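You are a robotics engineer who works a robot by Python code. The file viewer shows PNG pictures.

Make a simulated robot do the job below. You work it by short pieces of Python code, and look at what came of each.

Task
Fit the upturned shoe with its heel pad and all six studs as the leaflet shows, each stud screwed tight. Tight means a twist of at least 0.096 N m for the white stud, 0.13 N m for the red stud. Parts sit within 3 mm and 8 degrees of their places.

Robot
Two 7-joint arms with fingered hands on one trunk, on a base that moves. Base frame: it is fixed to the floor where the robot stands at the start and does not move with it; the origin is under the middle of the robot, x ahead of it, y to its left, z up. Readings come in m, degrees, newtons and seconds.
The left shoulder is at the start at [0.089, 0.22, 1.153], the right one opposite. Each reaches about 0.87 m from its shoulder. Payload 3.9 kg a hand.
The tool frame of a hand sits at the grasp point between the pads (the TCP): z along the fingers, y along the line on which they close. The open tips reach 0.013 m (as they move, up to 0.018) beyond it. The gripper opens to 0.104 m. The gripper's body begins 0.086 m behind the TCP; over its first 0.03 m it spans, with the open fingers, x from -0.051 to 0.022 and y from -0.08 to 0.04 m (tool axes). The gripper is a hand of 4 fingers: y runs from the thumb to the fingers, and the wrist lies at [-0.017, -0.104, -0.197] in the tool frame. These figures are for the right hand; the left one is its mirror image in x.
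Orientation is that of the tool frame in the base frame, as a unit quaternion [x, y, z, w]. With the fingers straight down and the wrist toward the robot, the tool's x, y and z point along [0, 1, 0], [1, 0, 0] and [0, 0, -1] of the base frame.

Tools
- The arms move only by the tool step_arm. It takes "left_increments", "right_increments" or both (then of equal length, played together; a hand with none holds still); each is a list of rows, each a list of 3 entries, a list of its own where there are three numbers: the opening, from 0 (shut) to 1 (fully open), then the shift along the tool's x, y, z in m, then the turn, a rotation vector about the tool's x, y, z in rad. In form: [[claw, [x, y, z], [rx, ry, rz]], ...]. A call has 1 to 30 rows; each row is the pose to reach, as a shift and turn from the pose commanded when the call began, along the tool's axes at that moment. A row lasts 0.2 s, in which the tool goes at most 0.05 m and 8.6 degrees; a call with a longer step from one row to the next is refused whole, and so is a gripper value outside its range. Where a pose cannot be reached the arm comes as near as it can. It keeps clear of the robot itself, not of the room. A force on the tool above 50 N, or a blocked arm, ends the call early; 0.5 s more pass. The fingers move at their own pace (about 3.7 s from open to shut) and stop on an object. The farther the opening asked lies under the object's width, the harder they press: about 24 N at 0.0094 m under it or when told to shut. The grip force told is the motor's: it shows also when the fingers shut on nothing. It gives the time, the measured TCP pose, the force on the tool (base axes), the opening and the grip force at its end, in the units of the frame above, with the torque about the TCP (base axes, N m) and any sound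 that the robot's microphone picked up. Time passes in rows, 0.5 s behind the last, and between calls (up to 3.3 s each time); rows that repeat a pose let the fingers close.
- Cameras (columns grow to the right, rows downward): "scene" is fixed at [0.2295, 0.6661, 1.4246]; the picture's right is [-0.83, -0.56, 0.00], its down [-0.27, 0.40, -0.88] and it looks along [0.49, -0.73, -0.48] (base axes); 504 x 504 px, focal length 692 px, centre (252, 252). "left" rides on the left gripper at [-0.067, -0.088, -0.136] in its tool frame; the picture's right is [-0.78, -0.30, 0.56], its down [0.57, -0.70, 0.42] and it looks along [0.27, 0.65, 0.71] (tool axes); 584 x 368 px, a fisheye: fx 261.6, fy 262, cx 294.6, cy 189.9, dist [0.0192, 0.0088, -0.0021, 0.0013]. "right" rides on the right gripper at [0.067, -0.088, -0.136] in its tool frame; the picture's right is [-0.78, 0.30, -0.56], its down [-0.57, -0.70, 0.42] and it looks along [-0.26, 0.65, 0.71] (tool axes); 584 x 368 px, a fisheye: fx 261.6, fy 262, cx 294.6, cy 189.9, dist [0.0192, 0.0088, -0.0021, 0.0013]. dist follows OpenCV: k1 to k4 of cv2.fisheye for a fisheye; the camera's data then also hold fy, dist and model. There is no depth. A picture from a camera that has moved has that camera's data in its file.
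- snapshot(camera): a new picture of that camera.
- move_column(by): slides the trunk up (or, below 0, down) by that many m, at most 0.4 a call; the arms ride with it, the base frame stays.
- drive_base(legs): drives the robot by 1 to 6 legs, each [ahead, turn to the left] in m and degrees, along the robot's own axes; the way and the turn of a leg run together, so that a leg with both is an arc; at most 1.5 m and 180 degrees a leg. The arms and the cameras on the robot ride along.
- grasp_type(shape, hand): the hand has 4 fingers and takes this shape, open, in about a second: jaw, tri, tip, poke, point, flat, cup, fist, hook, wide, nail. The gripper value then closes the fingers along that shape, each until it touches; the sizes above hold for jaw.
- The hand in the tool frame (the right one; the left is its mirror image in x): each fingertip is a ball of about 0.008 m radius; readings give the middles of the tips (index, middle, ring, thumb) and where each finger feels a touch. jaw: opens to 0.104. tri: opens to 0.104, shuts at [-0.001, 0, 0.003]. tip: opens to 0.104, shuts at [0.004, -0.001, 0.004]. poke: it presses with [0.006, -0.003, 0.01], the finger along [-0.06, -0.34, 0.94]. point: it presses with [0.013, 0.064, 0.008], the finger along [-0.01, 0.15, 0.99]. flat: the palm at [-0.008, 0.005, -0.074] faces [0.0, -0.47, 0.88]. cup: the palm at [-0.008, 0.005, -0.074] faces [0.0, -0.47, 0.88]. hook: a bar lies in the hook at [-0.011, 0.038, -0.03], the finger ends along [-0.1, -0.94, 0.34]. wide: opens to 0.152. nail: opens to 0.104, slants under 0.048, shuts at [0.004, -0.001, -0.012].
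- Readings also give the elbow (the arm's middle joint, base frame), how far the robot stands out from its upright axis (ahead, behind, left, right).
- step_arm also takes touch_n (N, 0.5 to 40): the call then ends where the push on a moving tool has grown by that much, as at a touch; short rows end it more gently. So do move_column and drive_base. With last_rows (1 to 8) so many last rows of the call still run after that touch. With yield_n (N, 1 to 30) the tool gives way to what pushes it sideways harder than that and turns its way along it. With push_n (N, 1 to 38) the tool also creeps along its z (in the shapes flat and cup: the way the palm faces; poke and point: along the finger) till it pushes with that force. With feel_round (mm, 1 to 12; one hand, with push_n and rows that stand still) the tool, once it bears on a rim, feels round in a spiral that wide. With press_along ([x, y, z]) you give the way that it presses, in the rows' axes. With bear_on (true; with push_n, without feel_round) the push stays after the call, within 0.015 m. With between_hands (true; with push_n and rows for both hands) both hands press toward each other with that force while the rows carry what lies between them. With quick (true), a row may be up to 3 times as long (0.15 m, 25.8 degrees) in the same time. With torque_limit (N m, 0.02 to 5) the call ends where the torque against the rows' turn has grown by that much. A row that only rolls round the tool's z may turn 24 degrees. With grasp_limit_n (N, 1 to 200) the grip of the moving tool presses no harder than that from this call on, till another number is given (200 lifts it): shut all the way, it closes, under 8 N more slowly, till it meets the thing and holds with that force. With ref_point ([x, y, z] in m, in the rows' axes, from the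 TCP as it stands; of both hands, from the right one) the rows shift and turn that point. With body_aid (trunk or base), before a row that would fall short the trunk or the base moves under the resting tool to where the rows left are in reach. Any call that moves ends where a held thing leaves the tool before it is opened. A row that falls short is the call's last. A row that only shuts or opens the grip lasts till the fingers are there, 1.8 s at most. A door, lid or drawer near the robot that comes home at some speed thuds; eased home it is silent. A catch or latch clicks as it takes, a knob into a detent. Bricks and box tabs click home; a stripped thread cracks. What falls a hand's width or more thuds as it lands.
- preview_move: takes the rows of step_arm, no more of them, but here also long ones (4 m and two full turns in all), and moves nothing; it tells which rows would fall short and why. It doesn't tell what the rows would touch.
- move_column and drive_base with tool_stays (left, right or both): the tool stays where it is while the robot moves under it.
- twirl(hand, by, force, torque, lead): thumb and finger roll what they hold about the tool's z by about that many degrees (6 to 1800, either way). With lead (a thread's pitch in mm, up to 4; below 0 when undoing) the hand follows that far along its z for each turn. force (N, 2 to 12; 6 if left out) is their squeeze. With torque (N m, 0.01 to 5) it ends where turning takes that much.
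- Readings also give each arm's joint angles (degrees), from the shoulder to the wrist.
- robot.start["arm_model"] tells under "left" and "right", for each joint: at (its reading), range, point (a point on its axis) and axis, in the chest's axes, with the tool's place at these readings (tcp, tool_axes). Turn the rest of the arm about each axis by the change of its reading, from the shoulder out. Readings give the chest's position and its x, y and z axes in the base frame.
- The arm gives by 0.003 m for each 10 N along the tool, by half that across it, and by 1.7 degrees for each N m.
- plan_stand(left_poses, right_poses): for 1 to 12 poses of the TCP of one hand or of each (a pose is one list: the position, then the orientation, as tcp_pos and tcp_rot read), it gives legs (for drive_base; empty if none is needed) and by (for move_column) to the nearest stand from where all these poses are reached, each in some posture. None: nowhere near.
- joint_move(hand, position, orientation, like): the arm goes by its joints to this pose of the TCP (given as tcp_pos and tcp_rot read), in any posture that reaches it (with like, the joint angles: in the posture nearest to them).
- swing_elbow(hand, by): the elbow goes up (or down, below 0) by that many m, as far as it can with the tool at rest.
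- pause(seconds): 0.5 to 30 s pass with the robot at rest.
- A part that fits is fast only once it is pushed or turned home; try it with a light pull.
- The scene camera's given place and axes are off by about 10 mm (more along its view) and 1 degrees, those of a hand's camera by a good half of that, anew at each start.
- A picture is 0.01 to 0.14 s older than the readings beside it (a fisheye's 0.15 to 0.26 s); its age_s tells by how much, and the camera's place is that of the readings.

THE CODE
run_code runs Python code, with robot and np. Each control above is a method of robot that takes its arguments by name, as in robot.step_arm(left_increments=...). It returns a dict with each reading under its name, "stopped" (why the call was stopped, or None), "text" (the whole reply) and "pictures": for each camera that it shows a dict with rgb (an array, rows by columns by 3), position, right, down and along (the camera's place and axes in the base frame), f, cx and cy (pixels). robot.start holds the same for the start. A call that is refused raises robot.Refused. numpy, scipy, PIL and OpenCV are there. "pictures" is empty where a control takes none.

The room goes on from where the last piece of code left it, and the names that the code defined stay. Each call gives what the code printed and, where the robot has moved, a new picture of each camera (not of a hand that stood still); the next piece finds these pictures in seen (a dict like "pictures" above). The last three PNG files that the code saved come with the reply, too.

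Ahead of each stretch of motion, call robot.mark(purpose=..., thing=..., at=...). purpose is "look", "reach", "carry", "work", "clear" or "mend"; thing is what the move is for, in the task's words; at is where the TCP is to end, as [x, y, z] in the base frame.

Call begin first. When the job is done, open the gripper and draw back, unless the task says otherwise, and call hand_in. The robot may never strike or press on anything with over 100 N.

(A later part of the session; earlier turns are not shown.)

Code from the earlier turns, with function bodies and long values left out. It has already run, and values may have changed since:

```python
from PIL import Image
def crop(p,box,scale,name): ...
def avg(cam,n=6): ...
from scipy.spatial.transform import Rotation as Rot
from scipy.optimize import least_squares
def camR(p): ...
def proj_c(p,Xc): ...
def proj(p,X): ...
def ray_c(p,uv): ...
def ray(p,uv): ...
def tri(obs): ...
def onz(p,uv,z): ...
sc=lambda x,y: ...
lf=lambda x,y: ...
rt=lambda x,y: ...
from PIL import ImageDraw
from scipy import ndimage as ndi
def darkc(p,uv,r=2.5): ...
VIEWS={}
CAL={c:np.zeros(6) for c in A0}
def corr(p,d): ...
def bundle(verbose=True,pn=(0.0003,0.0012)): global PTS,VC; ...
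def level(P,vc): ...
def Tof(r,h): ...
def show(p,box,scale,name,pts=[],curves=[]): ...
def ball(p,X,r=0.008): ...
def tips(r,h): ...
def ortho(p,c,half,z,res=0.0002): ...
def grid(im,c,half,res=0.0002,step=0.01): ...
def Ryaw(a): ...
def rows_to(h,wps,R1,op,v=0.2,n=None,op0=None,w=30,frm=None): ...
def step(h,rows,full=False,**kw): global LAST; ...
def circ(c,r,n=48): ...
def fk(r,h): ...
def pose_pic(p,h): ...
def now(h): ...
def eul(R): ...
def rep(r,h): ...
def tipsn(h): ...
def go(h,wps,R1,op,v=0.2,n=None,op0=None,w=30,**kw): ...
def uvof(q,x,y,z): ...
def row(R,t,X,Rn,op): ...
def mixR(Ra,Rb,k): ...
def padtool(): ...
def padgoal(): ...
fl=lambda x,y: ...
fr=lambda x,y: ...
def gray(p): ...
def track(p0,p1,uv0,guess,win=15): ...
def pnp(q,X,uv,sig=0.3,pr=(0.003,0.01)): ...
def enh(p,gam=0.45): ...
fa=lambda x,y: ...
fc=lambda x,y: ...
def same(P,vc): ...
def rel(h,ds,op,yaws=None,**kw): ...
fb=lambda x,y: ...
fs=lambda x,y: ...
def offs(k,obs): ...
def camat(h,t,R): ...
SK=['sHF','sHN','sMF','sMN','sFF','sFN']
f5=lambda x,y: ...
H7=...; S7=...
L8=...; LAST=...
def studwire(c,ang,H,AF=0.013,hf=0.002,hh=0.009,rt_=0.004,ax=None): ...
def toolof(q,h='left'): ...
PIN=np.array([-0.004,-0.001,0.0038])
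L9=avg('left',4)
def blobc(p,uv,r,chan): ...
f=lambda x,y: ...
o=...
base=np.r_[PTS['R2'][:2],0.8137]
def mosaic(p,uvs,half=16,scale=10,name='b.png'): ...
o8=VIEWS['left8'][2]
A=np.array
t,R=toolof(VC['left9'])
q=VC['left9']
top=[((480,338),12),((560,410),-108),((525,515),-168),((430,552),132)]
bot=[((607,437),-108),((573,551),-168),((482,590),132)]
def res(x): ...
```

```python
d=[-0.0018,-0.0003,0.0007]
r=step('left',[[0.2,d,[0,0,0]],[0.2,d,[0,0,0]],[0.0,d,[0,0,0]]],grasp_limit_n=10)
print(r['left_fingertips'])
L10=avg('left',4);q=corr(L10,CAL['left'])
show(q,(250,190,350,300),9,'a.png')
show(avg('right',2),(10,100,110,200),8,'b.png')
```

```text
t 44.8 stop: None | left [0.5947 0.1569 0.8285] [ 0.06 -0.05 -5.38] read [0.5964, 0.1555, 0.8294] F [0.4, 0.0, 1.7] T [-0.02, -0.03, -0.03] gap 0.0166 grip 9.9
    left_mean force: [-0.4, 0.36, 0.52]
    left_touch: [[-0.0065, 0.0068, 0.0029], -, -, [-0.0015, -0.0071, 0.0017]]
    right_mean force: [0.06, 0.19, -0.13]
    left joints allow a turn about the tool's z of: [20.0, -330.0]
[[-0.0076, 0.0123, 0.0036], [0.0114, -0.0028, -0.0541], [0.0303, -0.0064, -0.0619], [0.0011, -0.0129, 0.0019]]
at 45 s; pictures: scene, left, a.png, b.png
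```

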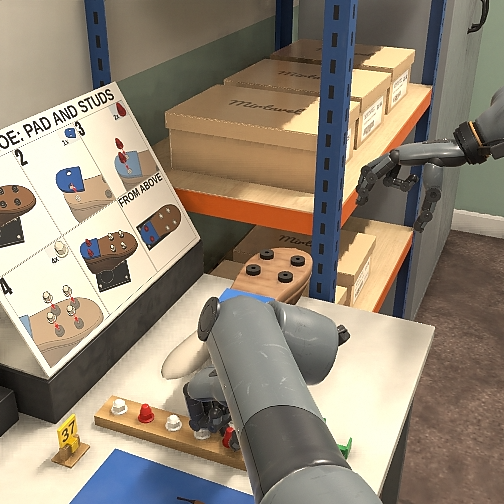

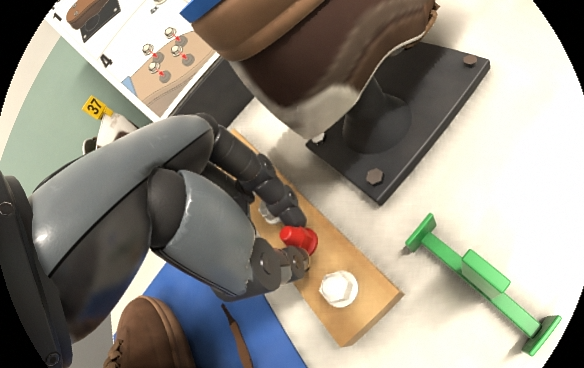

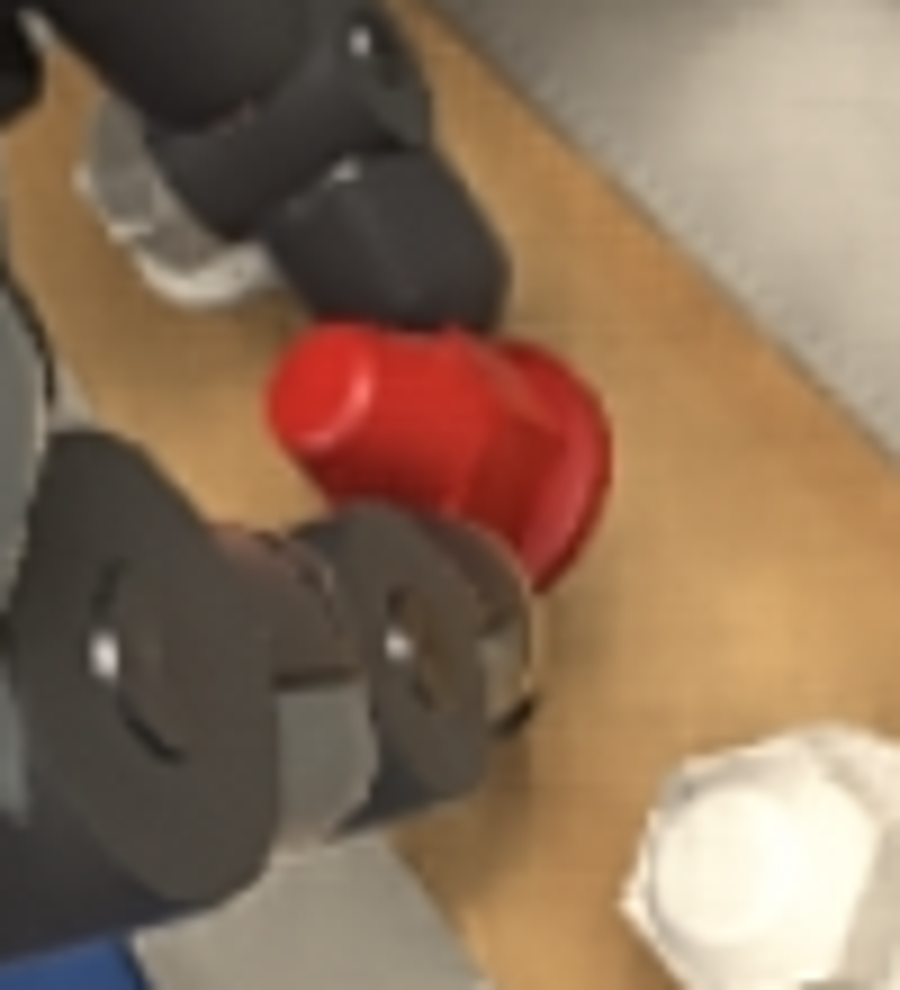

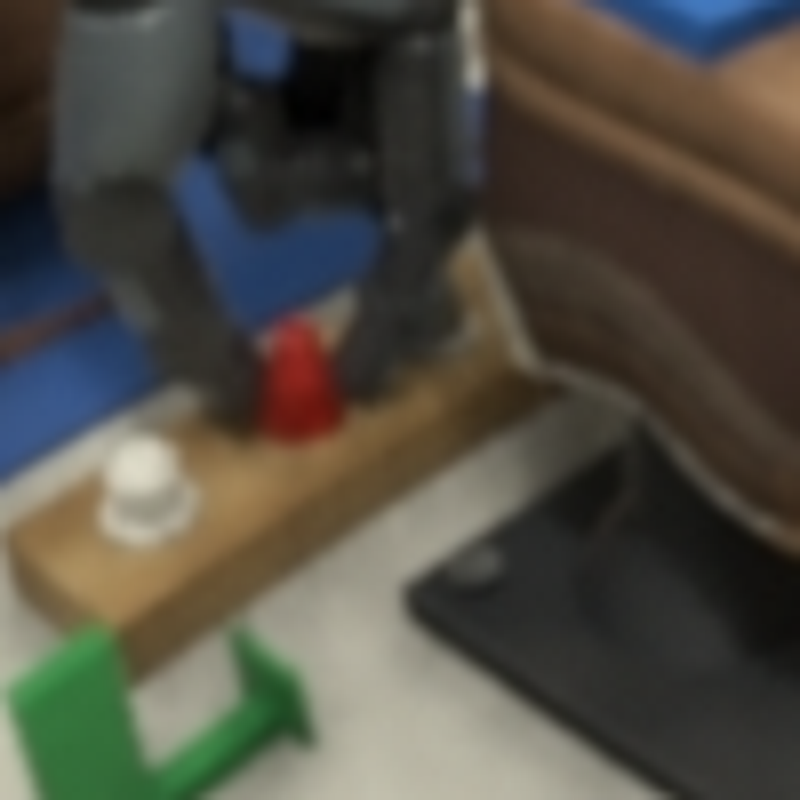

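```python
robot.mark(purpose='carry',thing='red stud',at=[0.624,0.067,0.972])
r=rel('left',[[0,0,z] for z in (0.003,0.009,0.018,0.028,0.035)],0.0)
print(r['left_fingertips'])
L11=avg('left',4)
Image.fromarray(np.hstack([show(p,(250,190,350,300),7,None) for p in (L10,L11)])).save('a.png')
show(avg('right',2),(10,80,110,180),8,'b.png')
for ya in (-5,10,25):
    R=Ryaw(ya);tg=PTS['sHN']+[0,0,0.04]-R@PIN
    rows=rows_to('left',[np.r_[now('left')[0][:2],1.02],tg],R,0,v=0.2,frm=now('left'))
    rows+=[[0,rows[-1][1],(A(rows[-1][2])+[0,0,np.radians(a)]).tolist()] for a in range(5,65,5)]
    print(ya,len(rows)-12,robot.preview_move(left_increments=rows)['text'][:200])
```

```text
t 46.1 stop: None | left [0.5971 0.157  0.8648] [ 0.03 -0.19 -5.26] read [0.5969, 0.1568, 0.8631] F [0.6, 0.2, -0.3] T [-0.01, 0.04, -0.02] gap 0.0131 grip 10.2
    left_touch: [[-0.0067, 0.0066, 0.0023], -, -, [-0.0017, -0.0069, 0.0027]]
    left joints allow a turn about the tool's z of: [20.0, -320.0]
[[-0.0079, 0.012, 0.0044], [0.0107, -0.0038, -0.057], [0.03, -0.0036, -0.065], [-0.0004, -0.013, 0.0025]]
-5 9 left hand would fall short: row 16, 17, 18, 19, 20, 21 (row 16: joint 7 at its end (1 is at the shoulder); short by 0.002 m and 4.0 degrees; another posture of the arm reaches the last pose; with body
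10 9 left hand would fall short: row 19, 20, 21 (row 19: joint 7 at its end (1 is at the shoulder); short by 0.001 m and 4.0 degrees; another posture of the arm reaches the last pose; with body_aid the rob
25 9 every row is in reach
left fingertips at the last pose, as now bent (base frame): [[0.627, 0.053, 0.989], [0.626, 0.077, 1.05], [0.636, 0.093, 1.058], [0.612, 0.074, 0.991]]
at 46 s; pictures: scene, left, a.png, b.png
```

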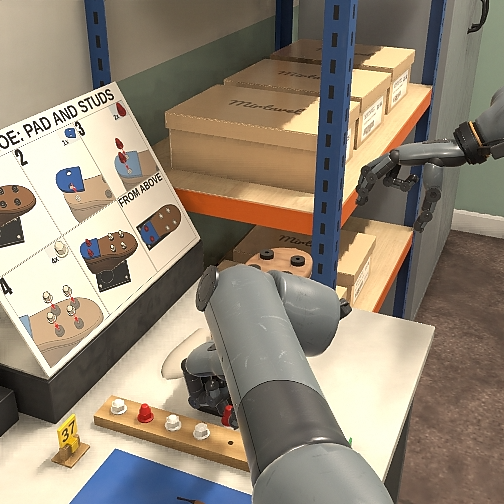

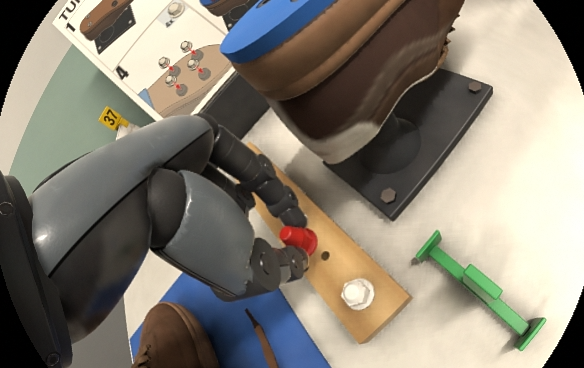

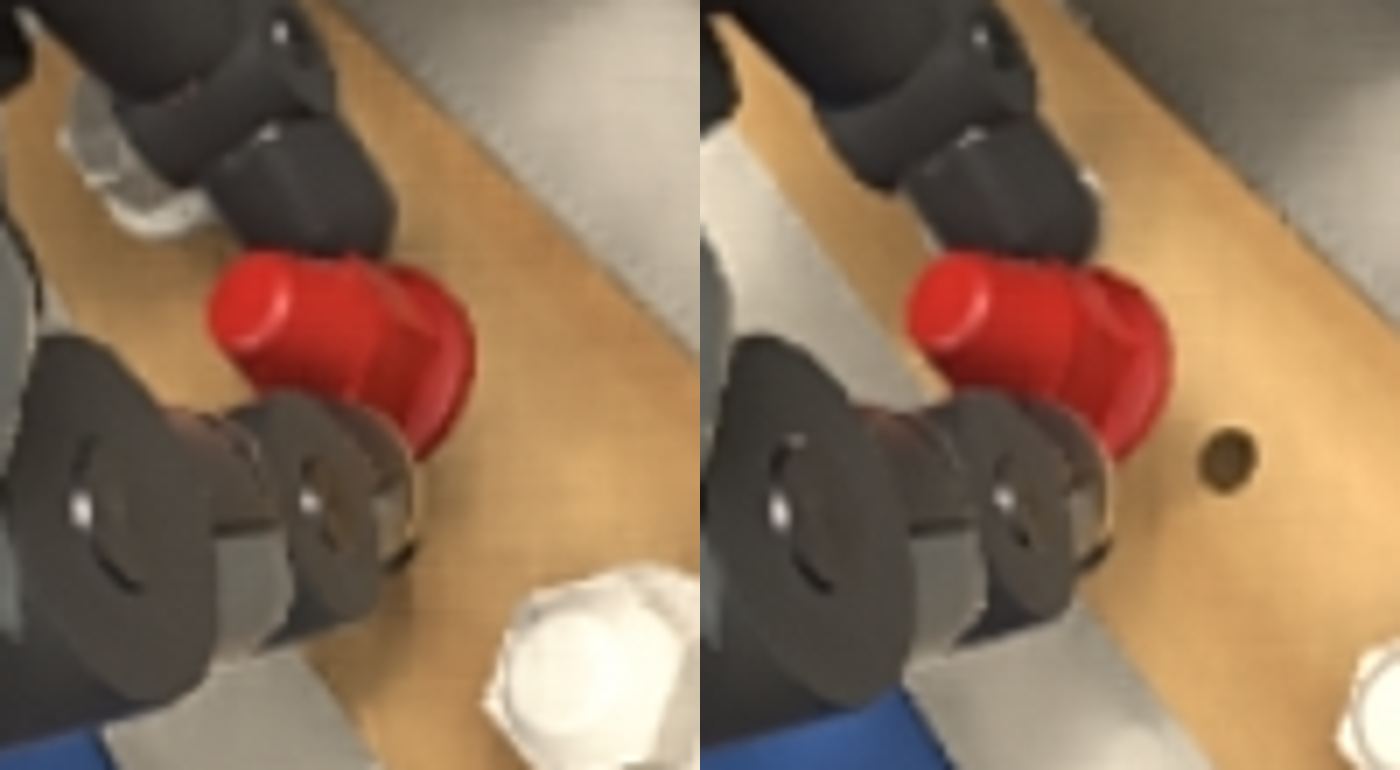

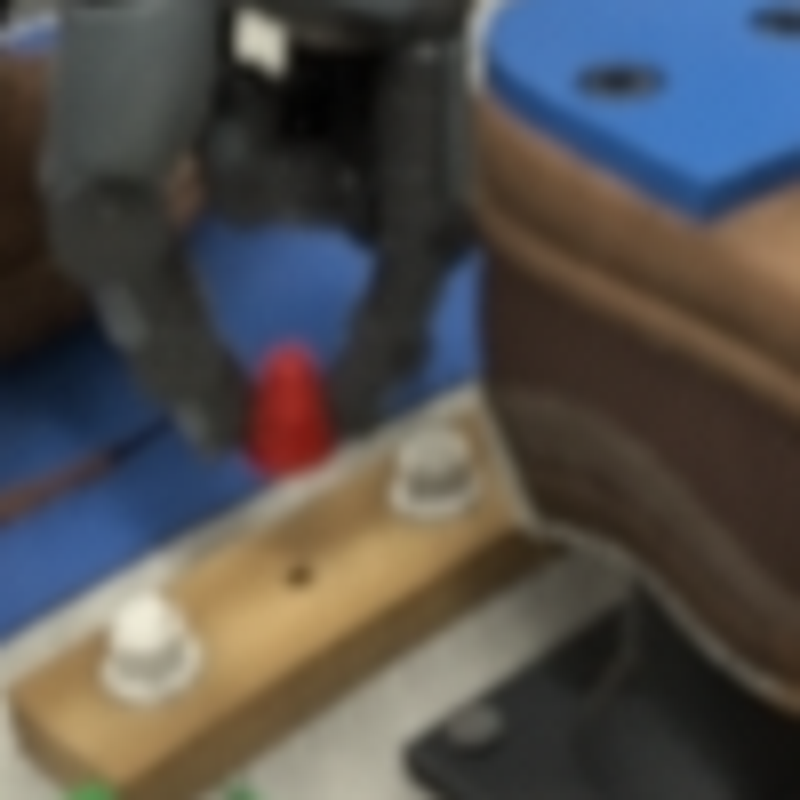

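```python
R=Ryaw(15);tg=np.r_[PTS['sHN'][:2],0.998]-R@A([-0.0037,-0.0005,0])
robot.mark(purpose='carry',thing='red stud',at=[tg[0],tg[1],0.97])
t0=A([0.5960,0.1570,0.8632]);R0=Ryaw(-5.2)
r=step('left',rows_to('left',[np.r_[t0[:2]+[-0.005,0],1.025],tg+[0,0.01,0.02],tg],R,0,v=0.2,frm=(t0,R0)));print(tg)
L12=avg('left',4);S12=avg('scene',4);H12=avg('right',4)
show(L12,(230,100,450,320),5,'a.png')
show(H12,(50,30,150,130),9,'b.png')
show(S12,(205,235,315,345),9,'c.png')
```

```text
t 48.6 stop: None | left [0.6229 0.0657 0.9972] [ 0.08 -0.01 15.05] read [0.6234, 0.0657, 0.9978] F [1.3, 0.8, 0.4] T [0.01, -0.01, 0.02] gap 0.0127 grip 10.1
    left_touch: [[-0.0057, 0.007, 0.0027], -, -, [-0.0016, -0.0071, 0.0028]]
    left joints allow a turn about the tool's z of: [50.0, -100.0]
[0.6226 0.0666 0.998 ]
at 49 s; pictures: scene, left, a.png, b.png, c.png
```

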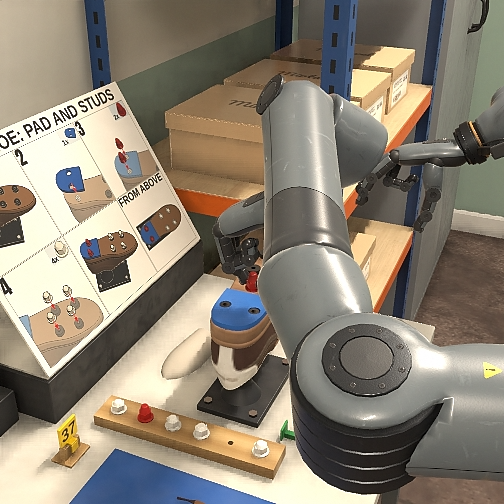

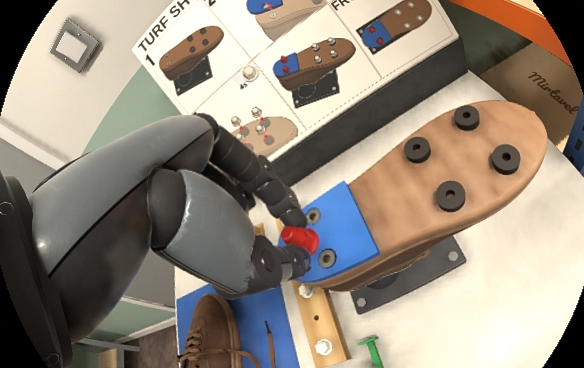

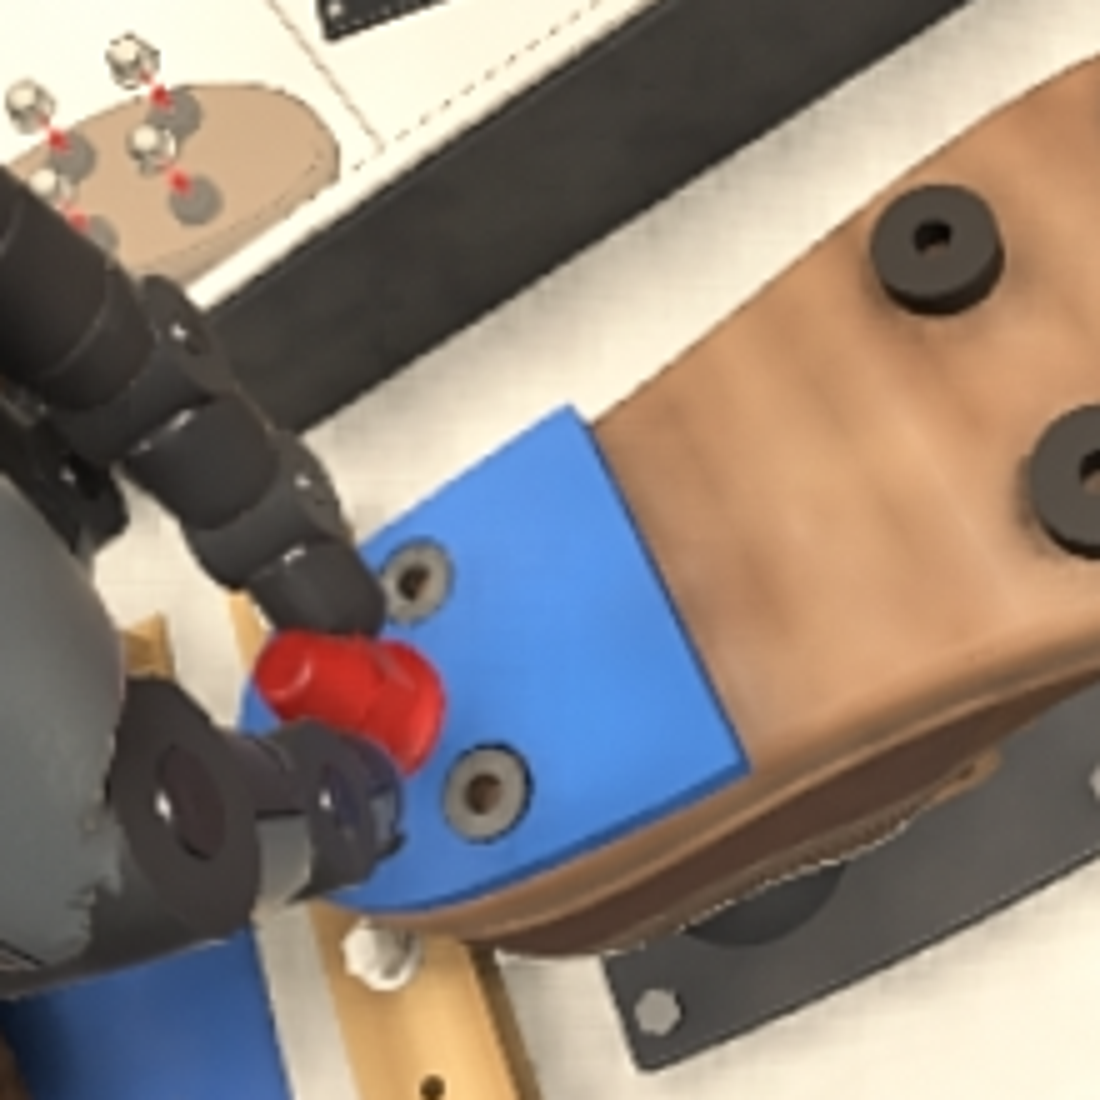

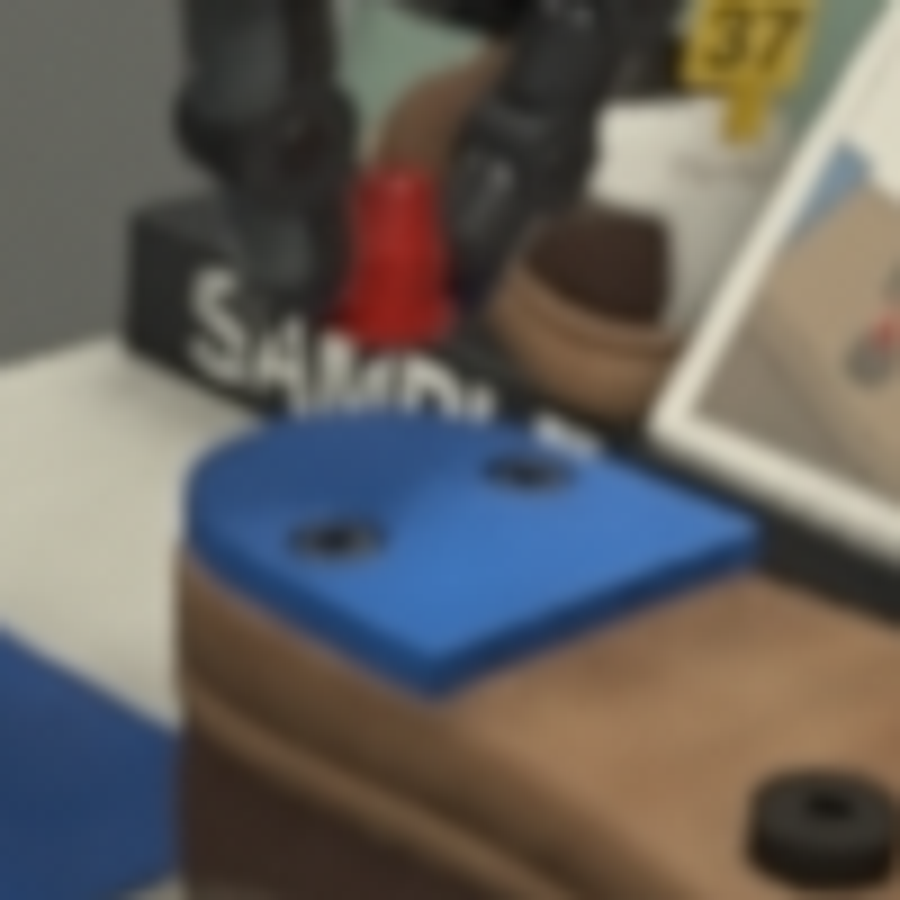

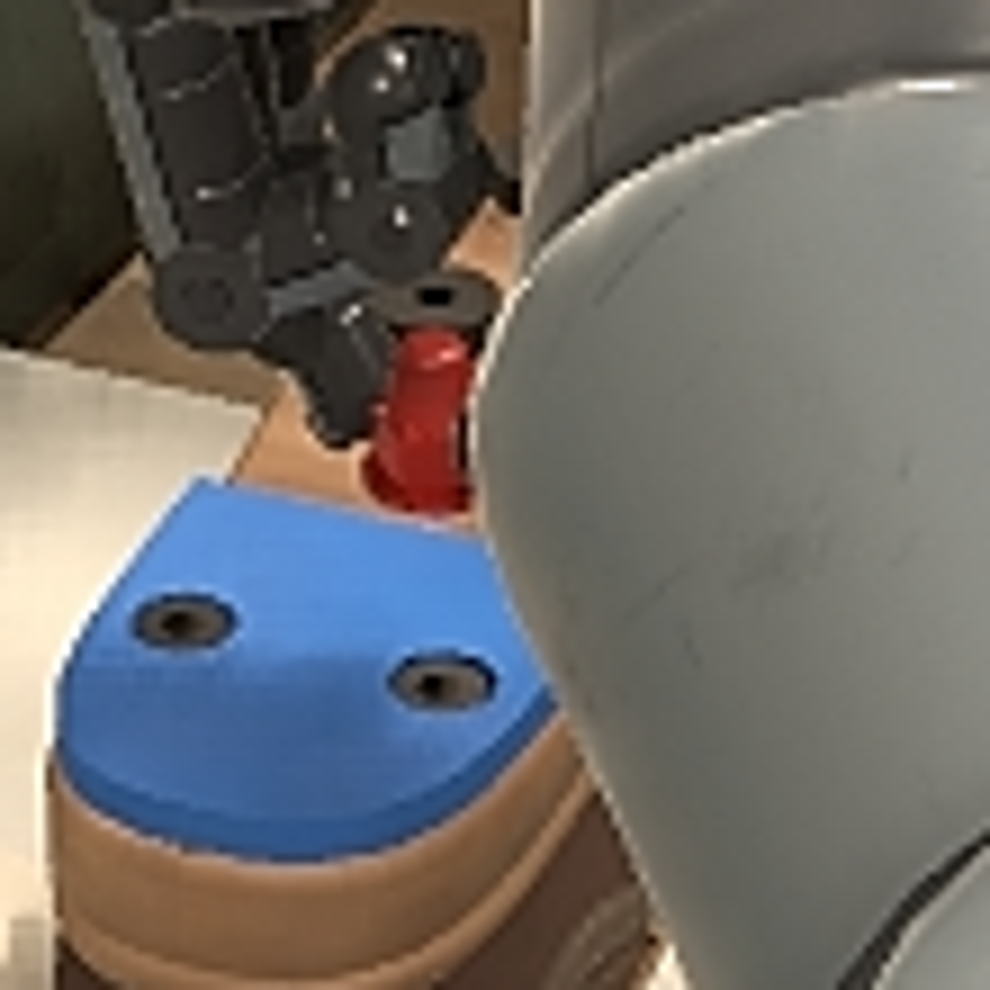

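```python
def edgepts(p,C,N,rng=2.5,chan=None):
    """subpixel strongest edge along normals N at pixels C"""
    im=np.asarray(p['rgb'],float);ch=[im[...,i] for i in range(3)] if chan is None else [chan(im)]
    s=np.arange(-rng-1,rng+1.01,0.1);P=C[:,None,:]+s[None,:,None]*N[:,None,:]-.5
    G=sum(np.gradient(ndi.gaussian_filter1d(ndi.map_coordinates(c,[P[...,1],P[...,0]],order=3),4,axis=1),axis=1)**2 for c in ch)[:,10:-10]
    k=G.argmax(1);return s[10:-10][k],np.sqrt(G.max(1))
def normals(C):
    T=np.gradient(C,axis=0);N=np.c_[T[:,1],-T[:,0]];N/=np.linalg.norm(N,axis=1)[:,None]
    return N*np.sign(((C-C.mean(0))*N).sum(1))[:,None]
def fitcirc(q,X,r,uv0=None,rng=(2.5,1.5,1.0),chan=None):
    c0=proj(q,X)[0];C=proj(q,circ(X,r,49))[:-1]-c0;N=normals(C);uv=c0 if uv0 is None else A(uv0,float);k=1
    for g in rng:
        d,w=edgepts(q,uv+k*C,N,g,chan)
        s=least_squares(lambda x:N@x[:2]+x[2]*(C*N).sum(1)-d,[0,0,0],loss='cauchy',f_scale=0.3);uv=uv+s.x[:2];k+=s.x[2]
    return uv,k*r,np.median(np.abs(s.fun))
q=corr(L12,CAL['left']);o={}
for k in SK:
    uv,rr,e=fitcirc(q,PTS[k],0.0027,darkc(q,proj(q,PTS[k])[0],4.5),rng=(1.8,1.2,1));o[k]=(uv,.15);print(k,uv-proj(q,PTS[k])[0],round(rr,4),round(e,2))
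for k in ['b1','b2']:
    uv,rr,e=fitcirc(q,PTS[k],0.0055);o[k]=(uv,.3);print(k,uv-proj(q,PTS[k])[0],round(rr,4),round(e,2))
mosaic(L12,[v[0] for v in o.values()])
Image.fromarray(np.hstack([show(p,(272,215,327,265),9,None) for p in (L10,L11,L12)])).save('a.png')
VIEWS['left12']=('left',L12,o)
```

```text
sHF [-1.6703  0.9759] 0.003 0.13
sHN [-1.6353  0.9205] 0.0031 0.08
sMF [-2.1163  0.4047] 0.003 0.15
sMN [-2.0468  1.0668] 0.0033 0.1
sFF [-1.9219  0.3666] 0.0032 0.01
sFN [-1.7555  0.6016] 0.0032 0.09
b1 [-0.6254  0.0091] 0.0055 0.18
b2 [-0.3347  0.0384] 0.0055 0.11
at 49 s; pictures: b.png, a.png
```

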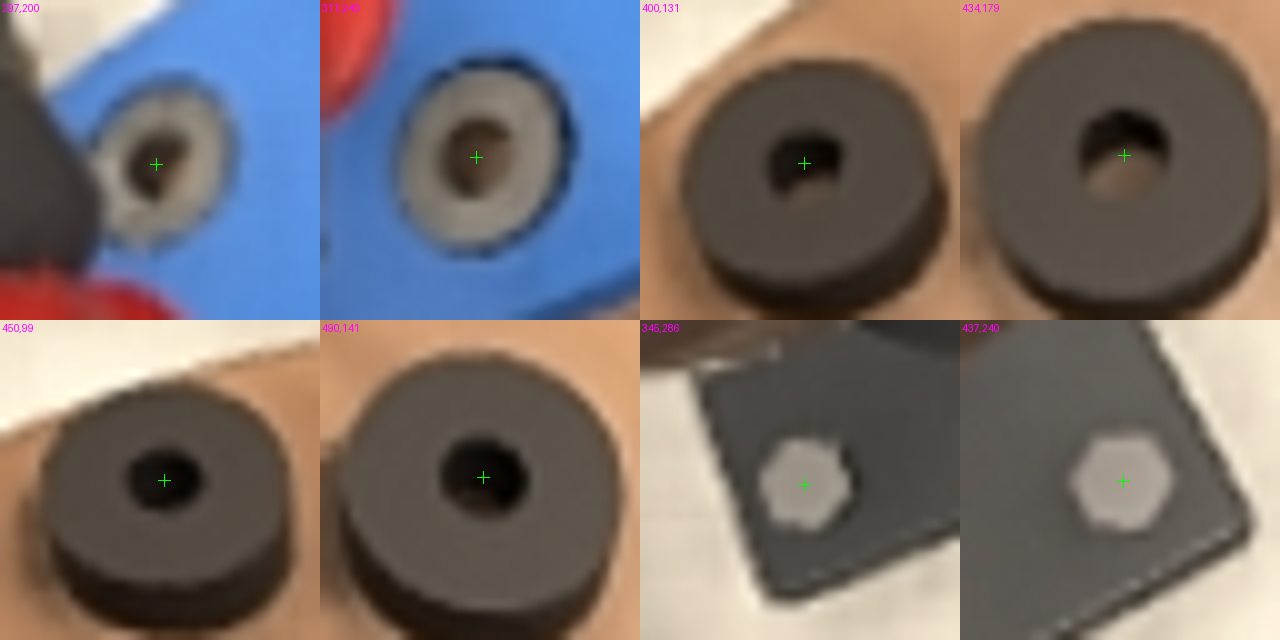

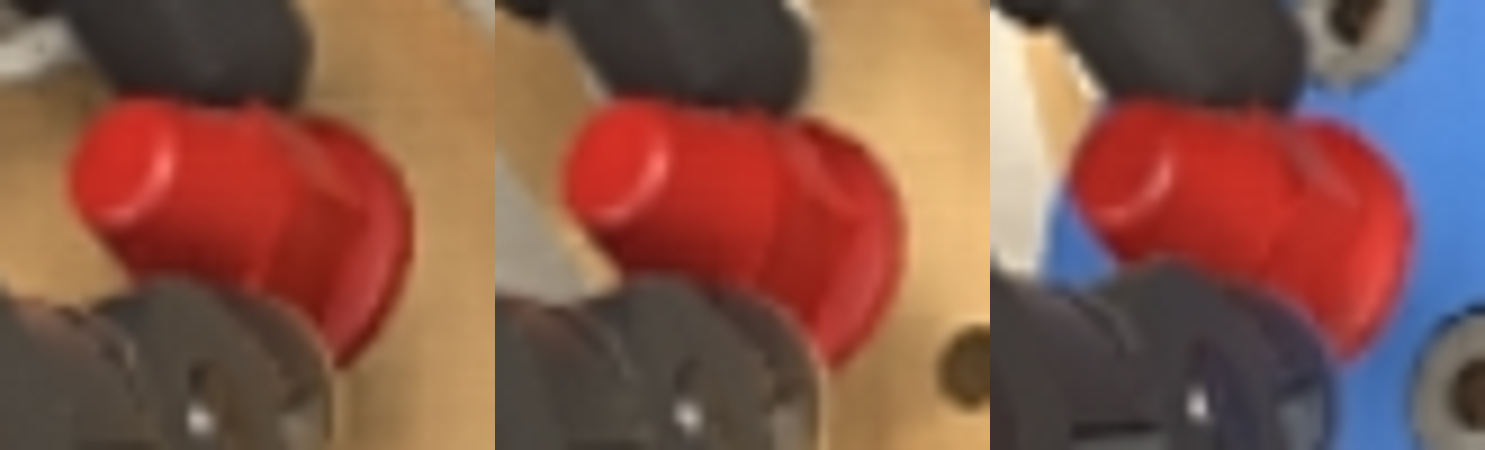

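```python
VIEWS['left12'][2]['sMF']=(VIEWS['left12'][2]['sMF'][0],.3);VIEWS['left12'][2]['sHF']=(VIEWS['left12'][2]['sHF'][0],.3)
bundle(False,pn=(0.0008,0.003));print(CAL['left'],[PTS[k] for k in SK])
ql=VC['left12'];qs=dict(VC['scene0']);qs['rgb']=S12['rgb'];qr=dict(VC['right7']);qr['rgb']=H12['rgb']
k='sHN'
bs=darkc(qs,proj(qs,PTS[k])[0]);br=darkc(qr,proj(qr,PTS[k])[0],3);bl=VIEWS['left12'][2][k][0]
print(bs-proj(qs,PTS[k]),br-proj(qr,PTS[k]),bl-proj(ql,PTS[k]))
print(offs(k,[(ql,A([286.7,233.7])-bl,.3),(qs,A([205+437/9,235+347/9])-bs,.3),(qr,A([50+398/9,30+182/9])-br,.4)]))
t,R=toolof(ql);print(t,eul(R))
red=lambda a:a[...,0]-a[...,1]
def fitstud(q,top,H,chan,name=None,rt_=0.004,rf=0.0098):
    """fit base (x,y) and tilt at given top height, from outer arcs of top and flange"""
    def model(x):
        ax=A([x[2],x[3],1]);ax/=np.linalg.norm(ax);b=A([x[0],x[1],top[2]-H]);Q=Rot.from_rotvec(np.cross([0,0,1],ax)).as_matrix()
        out=[]
        for h,r in ((H-0.0004,rt_),(0.0002,rf)): out.append(proj(q,b+circ([0,0,h],r,73)@Q.T)[:-1])
        return out
    x=A([top[0],top[1],0,0]);u=(proj(q,top)-proj(q,top-[0,0,H]))[0];u/=np.linalg.norm(u)
    for g in (3,2,1.2):
        Cs=model(x);Ns=[normals(C) for C in Cs]
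        m=[Ns[0]@u>0.35,(Ns[1]@u<-0.1)&(Ns[1][:,1]<0.55)]
        C=np.vstack([c[k] for c,k in zip(Cs,m)]);N=np.vstack([c[k] for c,k in zip(Ns,m)])
        d,w=edgepts(q,C,N,g,chan);E=C+d[:,None]*N
        s=least_squares(lambda x:((np.vstack([c[k] for c,k in zip(model(x),m)])-E)*N).sum(1),x,x_scale=[1e-3,1e-3,.05,.05],loss='cauchy',f_scale=.4);x=s.x
    im=show(q,(272,215,342,275),10,None);dr=ImageDraw.Draw(im)
    for C in model(x): dr.line([tuple(a) for a in (C-[272,215])*10],fill=(255,0,255))
    for a in (E-[272,215])*10: dr.ellipse([a[0]-1,a[1]-1,a[0]+1,a[1]+1],fill=(0,255,0))
    if name: im.save(name)
    return x,np.median(np.abs(s.fun))
top=onz(ql,(286.7,233.7),t[2]+0.007)
x,e=fitstud(ql,top,0.021,red,'a.png');print(top-PTS[k],x[:2]-PTS[k][:2],np.degrees(x[2:]),e)
x,e=fitstud(VC['left9'],PTS['R2'],0.021,red,'b.png');print(x[:2]-PTS['R2'][:2],np.degrees(x[2:]),e)
q=corr(L11,CAL['left']);t,R=toolof(q);top=onz(q,(285.7,233),t[2]+0.0075);x,e=fitstud(q,top,0.021,red,'c.png');print(x[:2]-top[:2],np.degrees(x[2:]),e,onz(q,(325.4,255.7),top[2]-0.021-0.035)-top)
```

```text
scene0 rms 0.21 {}
left0 rms 0.53 {'R2': [-0.4, -2.1]}
right0 rms 0.31 {}
right1 rms 0.32 {}
right2 rms 0.43 {}
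right3 rms 0.27 {}
left1 rms 0.25 {}
right4 rms 0.3 {'rk2': [-1.0, -0.4]}
left2 rms 0.26 {}
right5 rms 0.38 {'rk2': [-1.1, -0.6]}
right7 rms 0.18 {}
left8 rms 0.22 {}
left9 rms 0.39 {'rk2': [0.8, -0.7]}
left12 rms 0.12 {}
[ 0.0026  0.0028  0.0111  0.0017 -0.0103 -0.0053] [array([0.6617, 0.0705, 0.9507]), array([0.6223, 0.0631, 0.9507]), array([ 0.6839, -0.0284,  0.9509]), array([ 0.6365, -0.0371,  0.9509]), array([ 0.693 , -0.0776,  0.9508]), array([ 0.6457, -0.0864,  0.9509])]
[[-0.722  -0.1282]] [[-0.8104 -0.7758]] [[ 0.0162 -0.0062]]
(array([ 0.0024, -0.0021,  0.0536]), array([ 1.6,  1. , -2.6, -0.4, -0.7, -3.1]), array([0.0002, 0.0002, 0.0003]))
[0.6231 0.0649 0.9971] [ 0.18  0.01 14.95]
[ 0.0028 -0.0017  0.0534] [ 0.0013 -0.003 ] [7.5652 7.0141] 0.10719395988585052
[ 0.     -0.0005] [2.5334 2.3498] 0.10104170911797943
[-0.0031  0.0003] [14.8875  2.1587] 0.09277239783995486 [ 0.0014  0.0026 -0.056 ]
at 49 s; pictures: a.png, b.png, c.png
```

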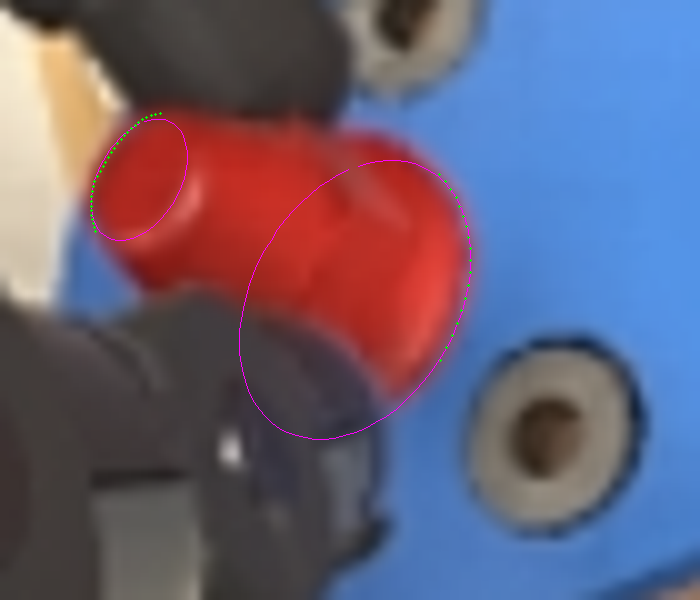

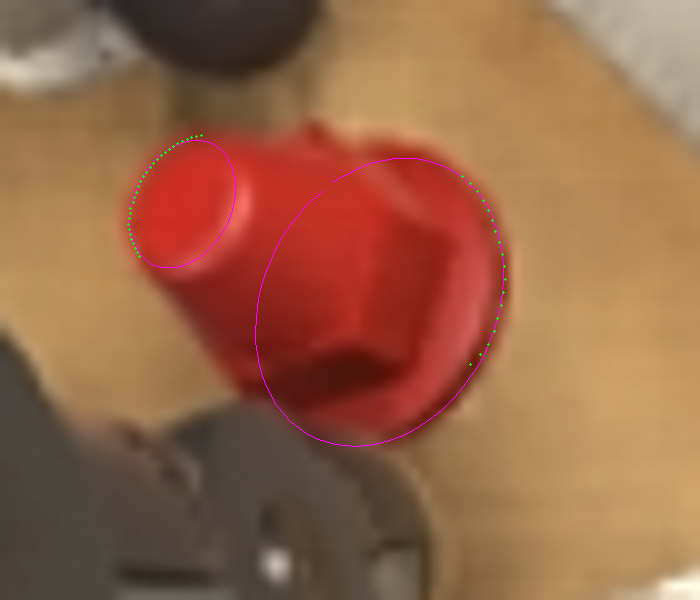

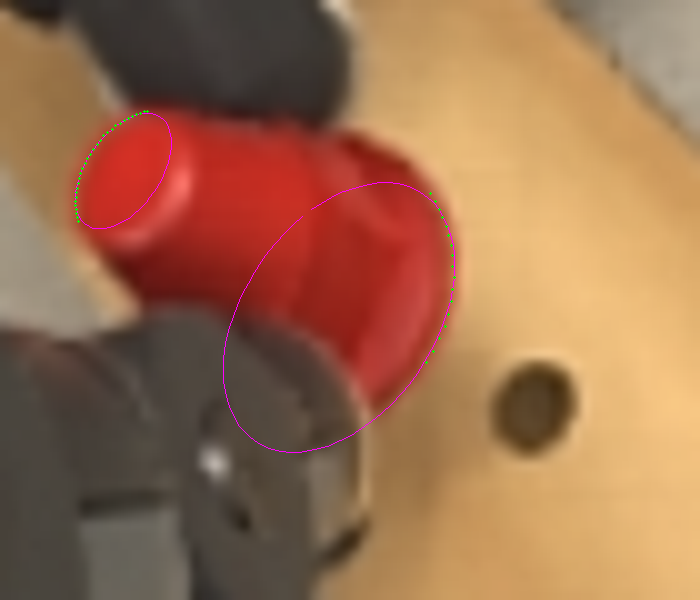

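```python
def wire(top,H):
    top=A(top);Z=A([0,0,1.])
    return [circ(top-0.0004*Z,0.0043),circ(top-(H-0.0025)*Z,0.0098),circ(top-H*Z,0.0098),A([top,top-(H+0.03)*Z])]
def tri3(top,H,qs_,name='a.png'):
    ims=[]
    for q,half in qs_:
        c=proj(q,A(top)-[0,0,H*0.7])[0].round().astype(int);ims.append(A(show(q,(c[0]-half,c[1]-half,c[0]+half,c[1]+half),480/(2*half),None,curves=wire(top,H))))
    Image.fromarray(np.hstack(ims)).save(name)
top=onz(ql,(286.7,233.7),PTS[k][2]+0.054);print(top-PTS[k])
tri3(top,0.021,[(ql,30),(qs,20),(qr,20)])
tri3(PTS['R2'],0.021,[(VC['left9'],30),(VC['scene0'],20),(VC['right7'],20)],'b.png')
ks=['W1','R1','W2','W3','W4','rk2','b1','b3'];uv=proj(qs,A([PTS[j] for j in ks]))
print((track(S7,S12,uv,uv,17)-uv).round(2).T)
uv=proj(qr,A([PTS[j] for j in SK]));print((track(H7,H12,uv,uv,17)-uv).round(2).T)
```

```text
[ 0.0025 -0.0021  0.054 ]
[[-0.87 -1.   -0.99 -0.92 -0.95 -0.81 -0.01 -0.  ]
 [-0.18 -0.64 -0.1   0.11 -0.48 -0.57 -0.   -0.  ]]
[[-0.94 -0.91 -1.09 -0.98 -1.27 -1.06]
 [-0.34 -1.76 -0.65 -0.94 -0.78 -1.19]]
at 49 s; pictures: a.png, b.png
```

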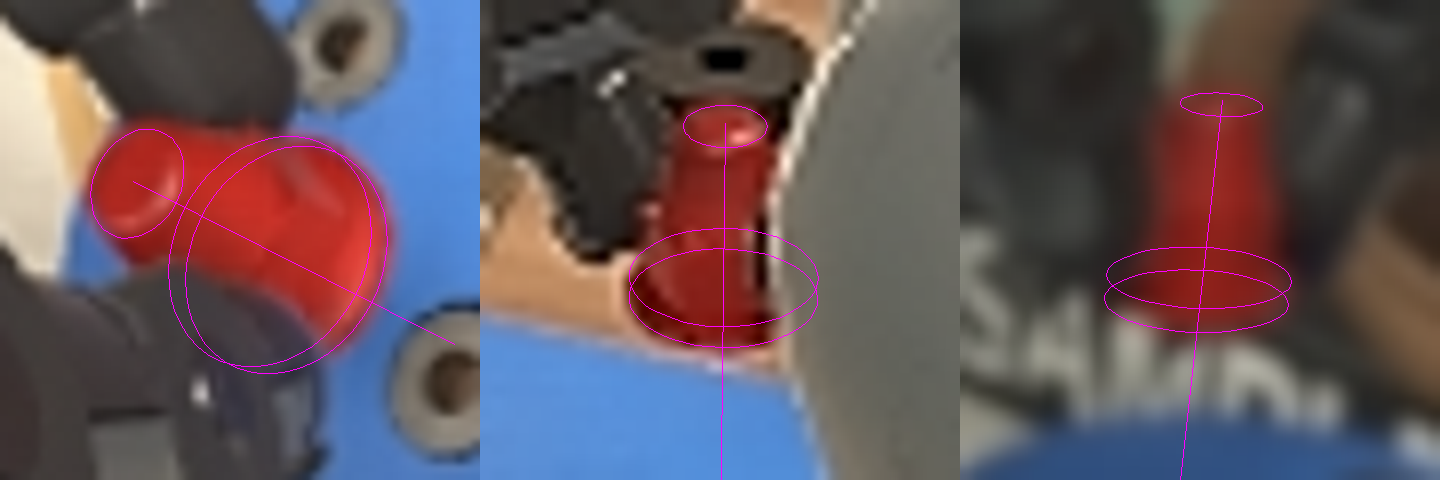

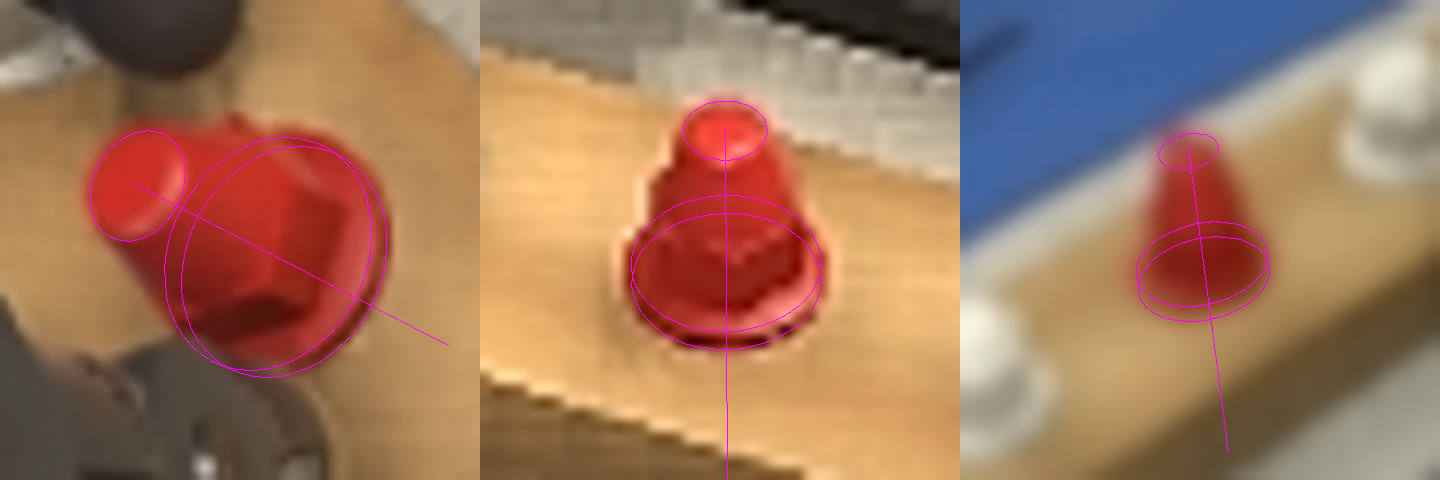

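```python
d=A([-0.0027,0.0024,-0.024])
r=rel('left',[d*A([a,a,b]) for a,b in ((.3,.15),(.8,.5),(1,.85),(1,1))],0.0)
def views():
    """three cameras, each registered on the visible sockets"""
    L=corr(avg('left',3),CAL['left']);o={}
    for k in FREE:
        try:
            p0=proj(L,PTS[k])[0]
            if not(330<p0[0]<560 and 10<p0[1]<358): continue
            uv,rr,e=fitcirc(L,PTS[k],0.0031,darkc(L,p0,5),rng=(1.8,1.2,1))
            if abs(rr-0.0031)<0.0003 and e<0.25: o[k]=(uv,.15)
        except Exception as ex: pass
    for k in ['b1','b2']:
        p0=proj(L,PTS[k])[0]
        if not(325<p0[0]<560 and 10<p0[1]<358): continue
        uv,rr,e=fitcirc(L,PTS[k],0.0055,rng=(3,2,1))
        if abs(rr-0.0055)<0.0004 and e<0.4: o[k]=(uv,.25)
    ql,e,dd=pnp(L,A([PTS[k] for k in o]),A([v[0] for v in o.values()]),A([v[1] for v in o.values()]),pr=(0.001,0.003))
    print('pnp',list(o),np.abs(e).max().round(2))
    qs=dict(VC['scene0']);qs['rgb']=avg('scene',3)['rgb']
    qr=dict(VC['right7']);qr['rgb']=avg('right',3)['rgb']
    uv=A([[164,113.],[226,90],[258,102],[118,214],[66,173],[222,168]]);sh=np.median(track(H7,qr,uv,uv,21)-uv,0);qr['cx']+=sh[0];qr['cy']+=sh[1]
    return ql,qs,qr
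FREE=['sMF','sMN','sFF','sFN']
ql0=ql;ql,qs,qr=views()
top2=ql['position']+camR(ql)@camR(ql0).T@(top-ql0['position']);print(top2-PTS['sHN'],toolof(ql)[0],eul(toolof(ql)[1]))
tri3(top2,0.021,[(ql,30),(qs,20),(qr,20)])
Image.fromarray(np.hstack([show(qs,(235,280,275,320),14,None),show(qr,(70,60,110,100),14,None)])).save('b.png')
```

```text
t 49.7 stop: None | left [0.62   0.0693 0.974 ] [-0.05 -0.11 14.93] read [0.6204, 0.069, 0.9743] F [0.5, 0.2, 0.8] T [0.02, 0.01, 0.0] gap 0.0127 grip 10.1
    left_touch: [[-0.0061, 0.0067, 0.0032], -, -, [-0.0015, -0.0069, 0.0023]]
    left joints allow a turn about the tool's z of: [50.0, -100.0]
pnp ['sMF', 'sMN', 'sFF', 'sFN', 'b1', 'b2'] 0.29
[0.0001 0.0022 0.0311] [0.6207 0.0692 0.9743] [ 0.14 -0.16 15.  ]
at 50 s; pictures: scene, left, a.png, b.png
```

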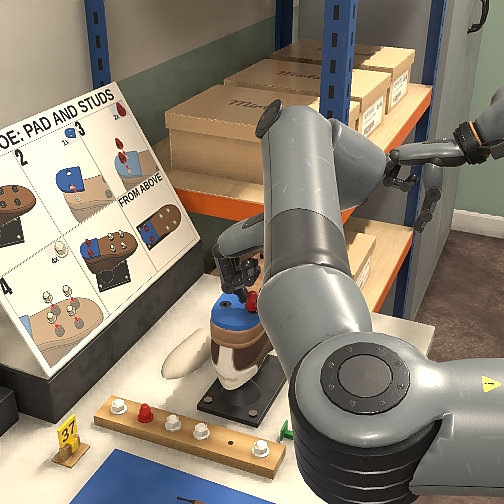

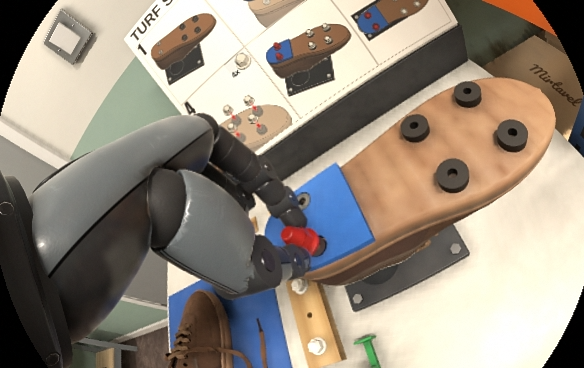

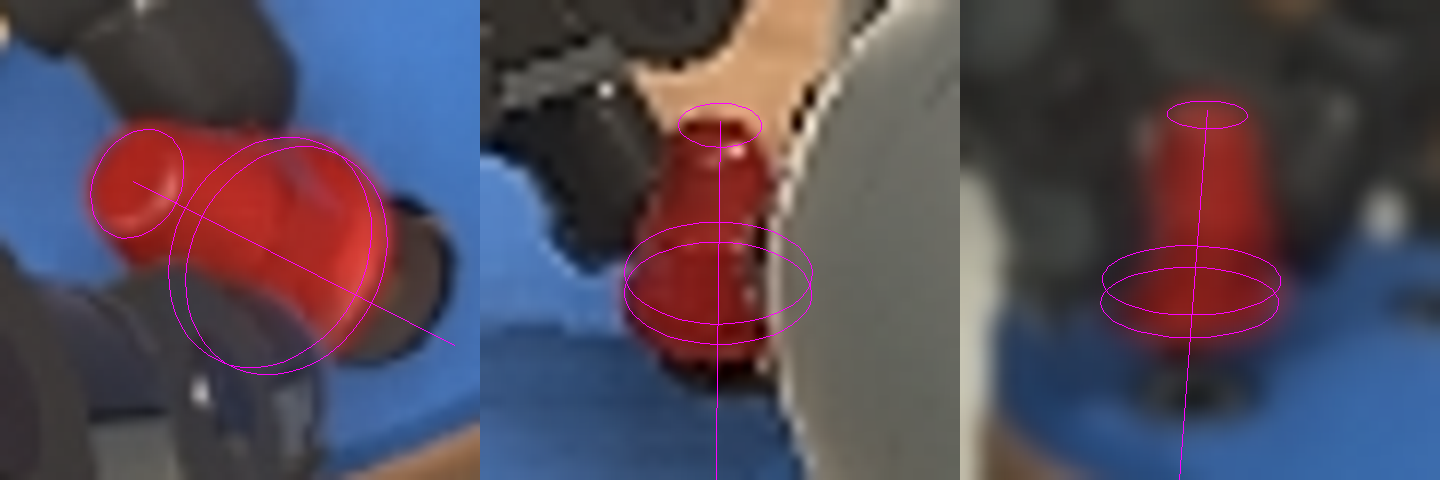

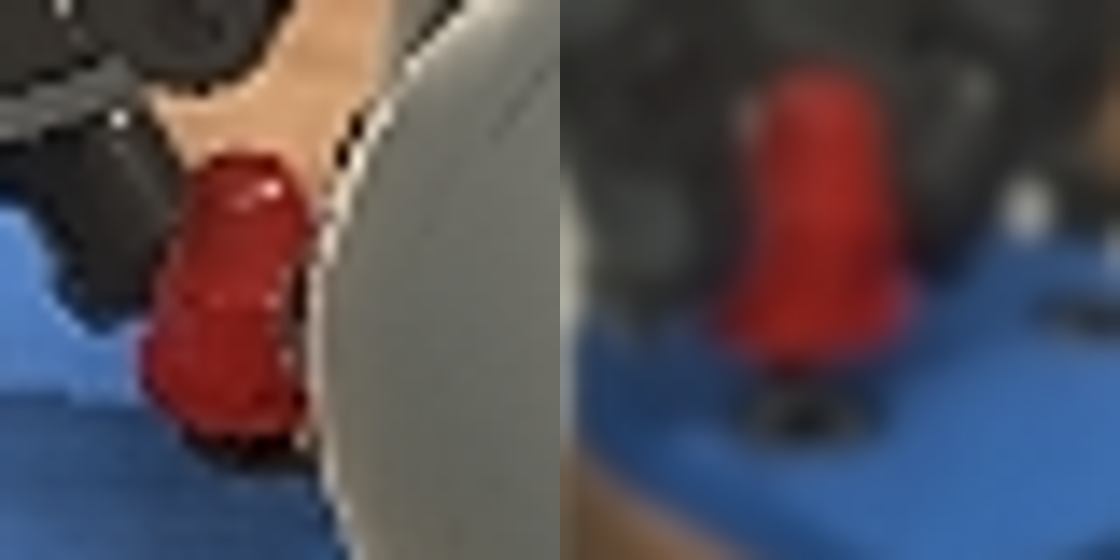

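```python
LAST=r=robot.pause(seconds=0.5);rep(r,'left');print(r['robot x, y, heading'],r['chest position'],r['chest axes'],fk(r,'left')[0],r['right_joint angles'])
ql,qs,qr=views()
top2=ql['position']+camR(ql)@camR(ql0).T@(top-ql0['position']);print(top2-PTS['sHN'],toolof(ql)[0],eul(toolof(ql)[1]))
tri3(top2,0.021,[(ql,30),(qs,20),(qr,20)])
show(enh(ql,.7),(272,215,342,275),12,'b.png',curves=[circ(PTS['sHN'],.0068),circ(PTS['sHF'],.0068)])
```

```text
t 50.2 stop: None | left [0.6201 0.0692 0.9741] [-0.03 -0.11 14.91] read [0.6204, 0.0688, 0.9745] F [0.1, -0.3, 0.2] T [0.02, 0.04, 0.05] gap 0.0127 grip 9.7
    left_mean force: [-0.19, -0.12, 0.05]
    left_touch: [[-0.0063, 0.007, 0.0035], -, -, [-0.0014, -0.0074, 0.0032]]
    right_mean force: [-0.05, 0.38, 0.01]
[-0.0029, -0.0039, 0.1] [-0.0007, -0.0007, 1.1423] [[1.0, 0.0, -0.0002], [0.0, 1.0, 0.0001], [0.0002, -0.0001, 1.0]] [0.6199 0.069  0.9731] [29.5, 95.4, -33.8, 109.4, -87.4, 26.8, -161.1]
pnp ['sMF', 'sMN', 'sFF', 'sFN', 'b1', 'b2'] 0.24
[0.0002 0.002  0.0297] [0.6208 0.069  0.9728] [ 0.13 -0.14 14.98]
at 50 s; pictures: scene, a.png, b.png
```

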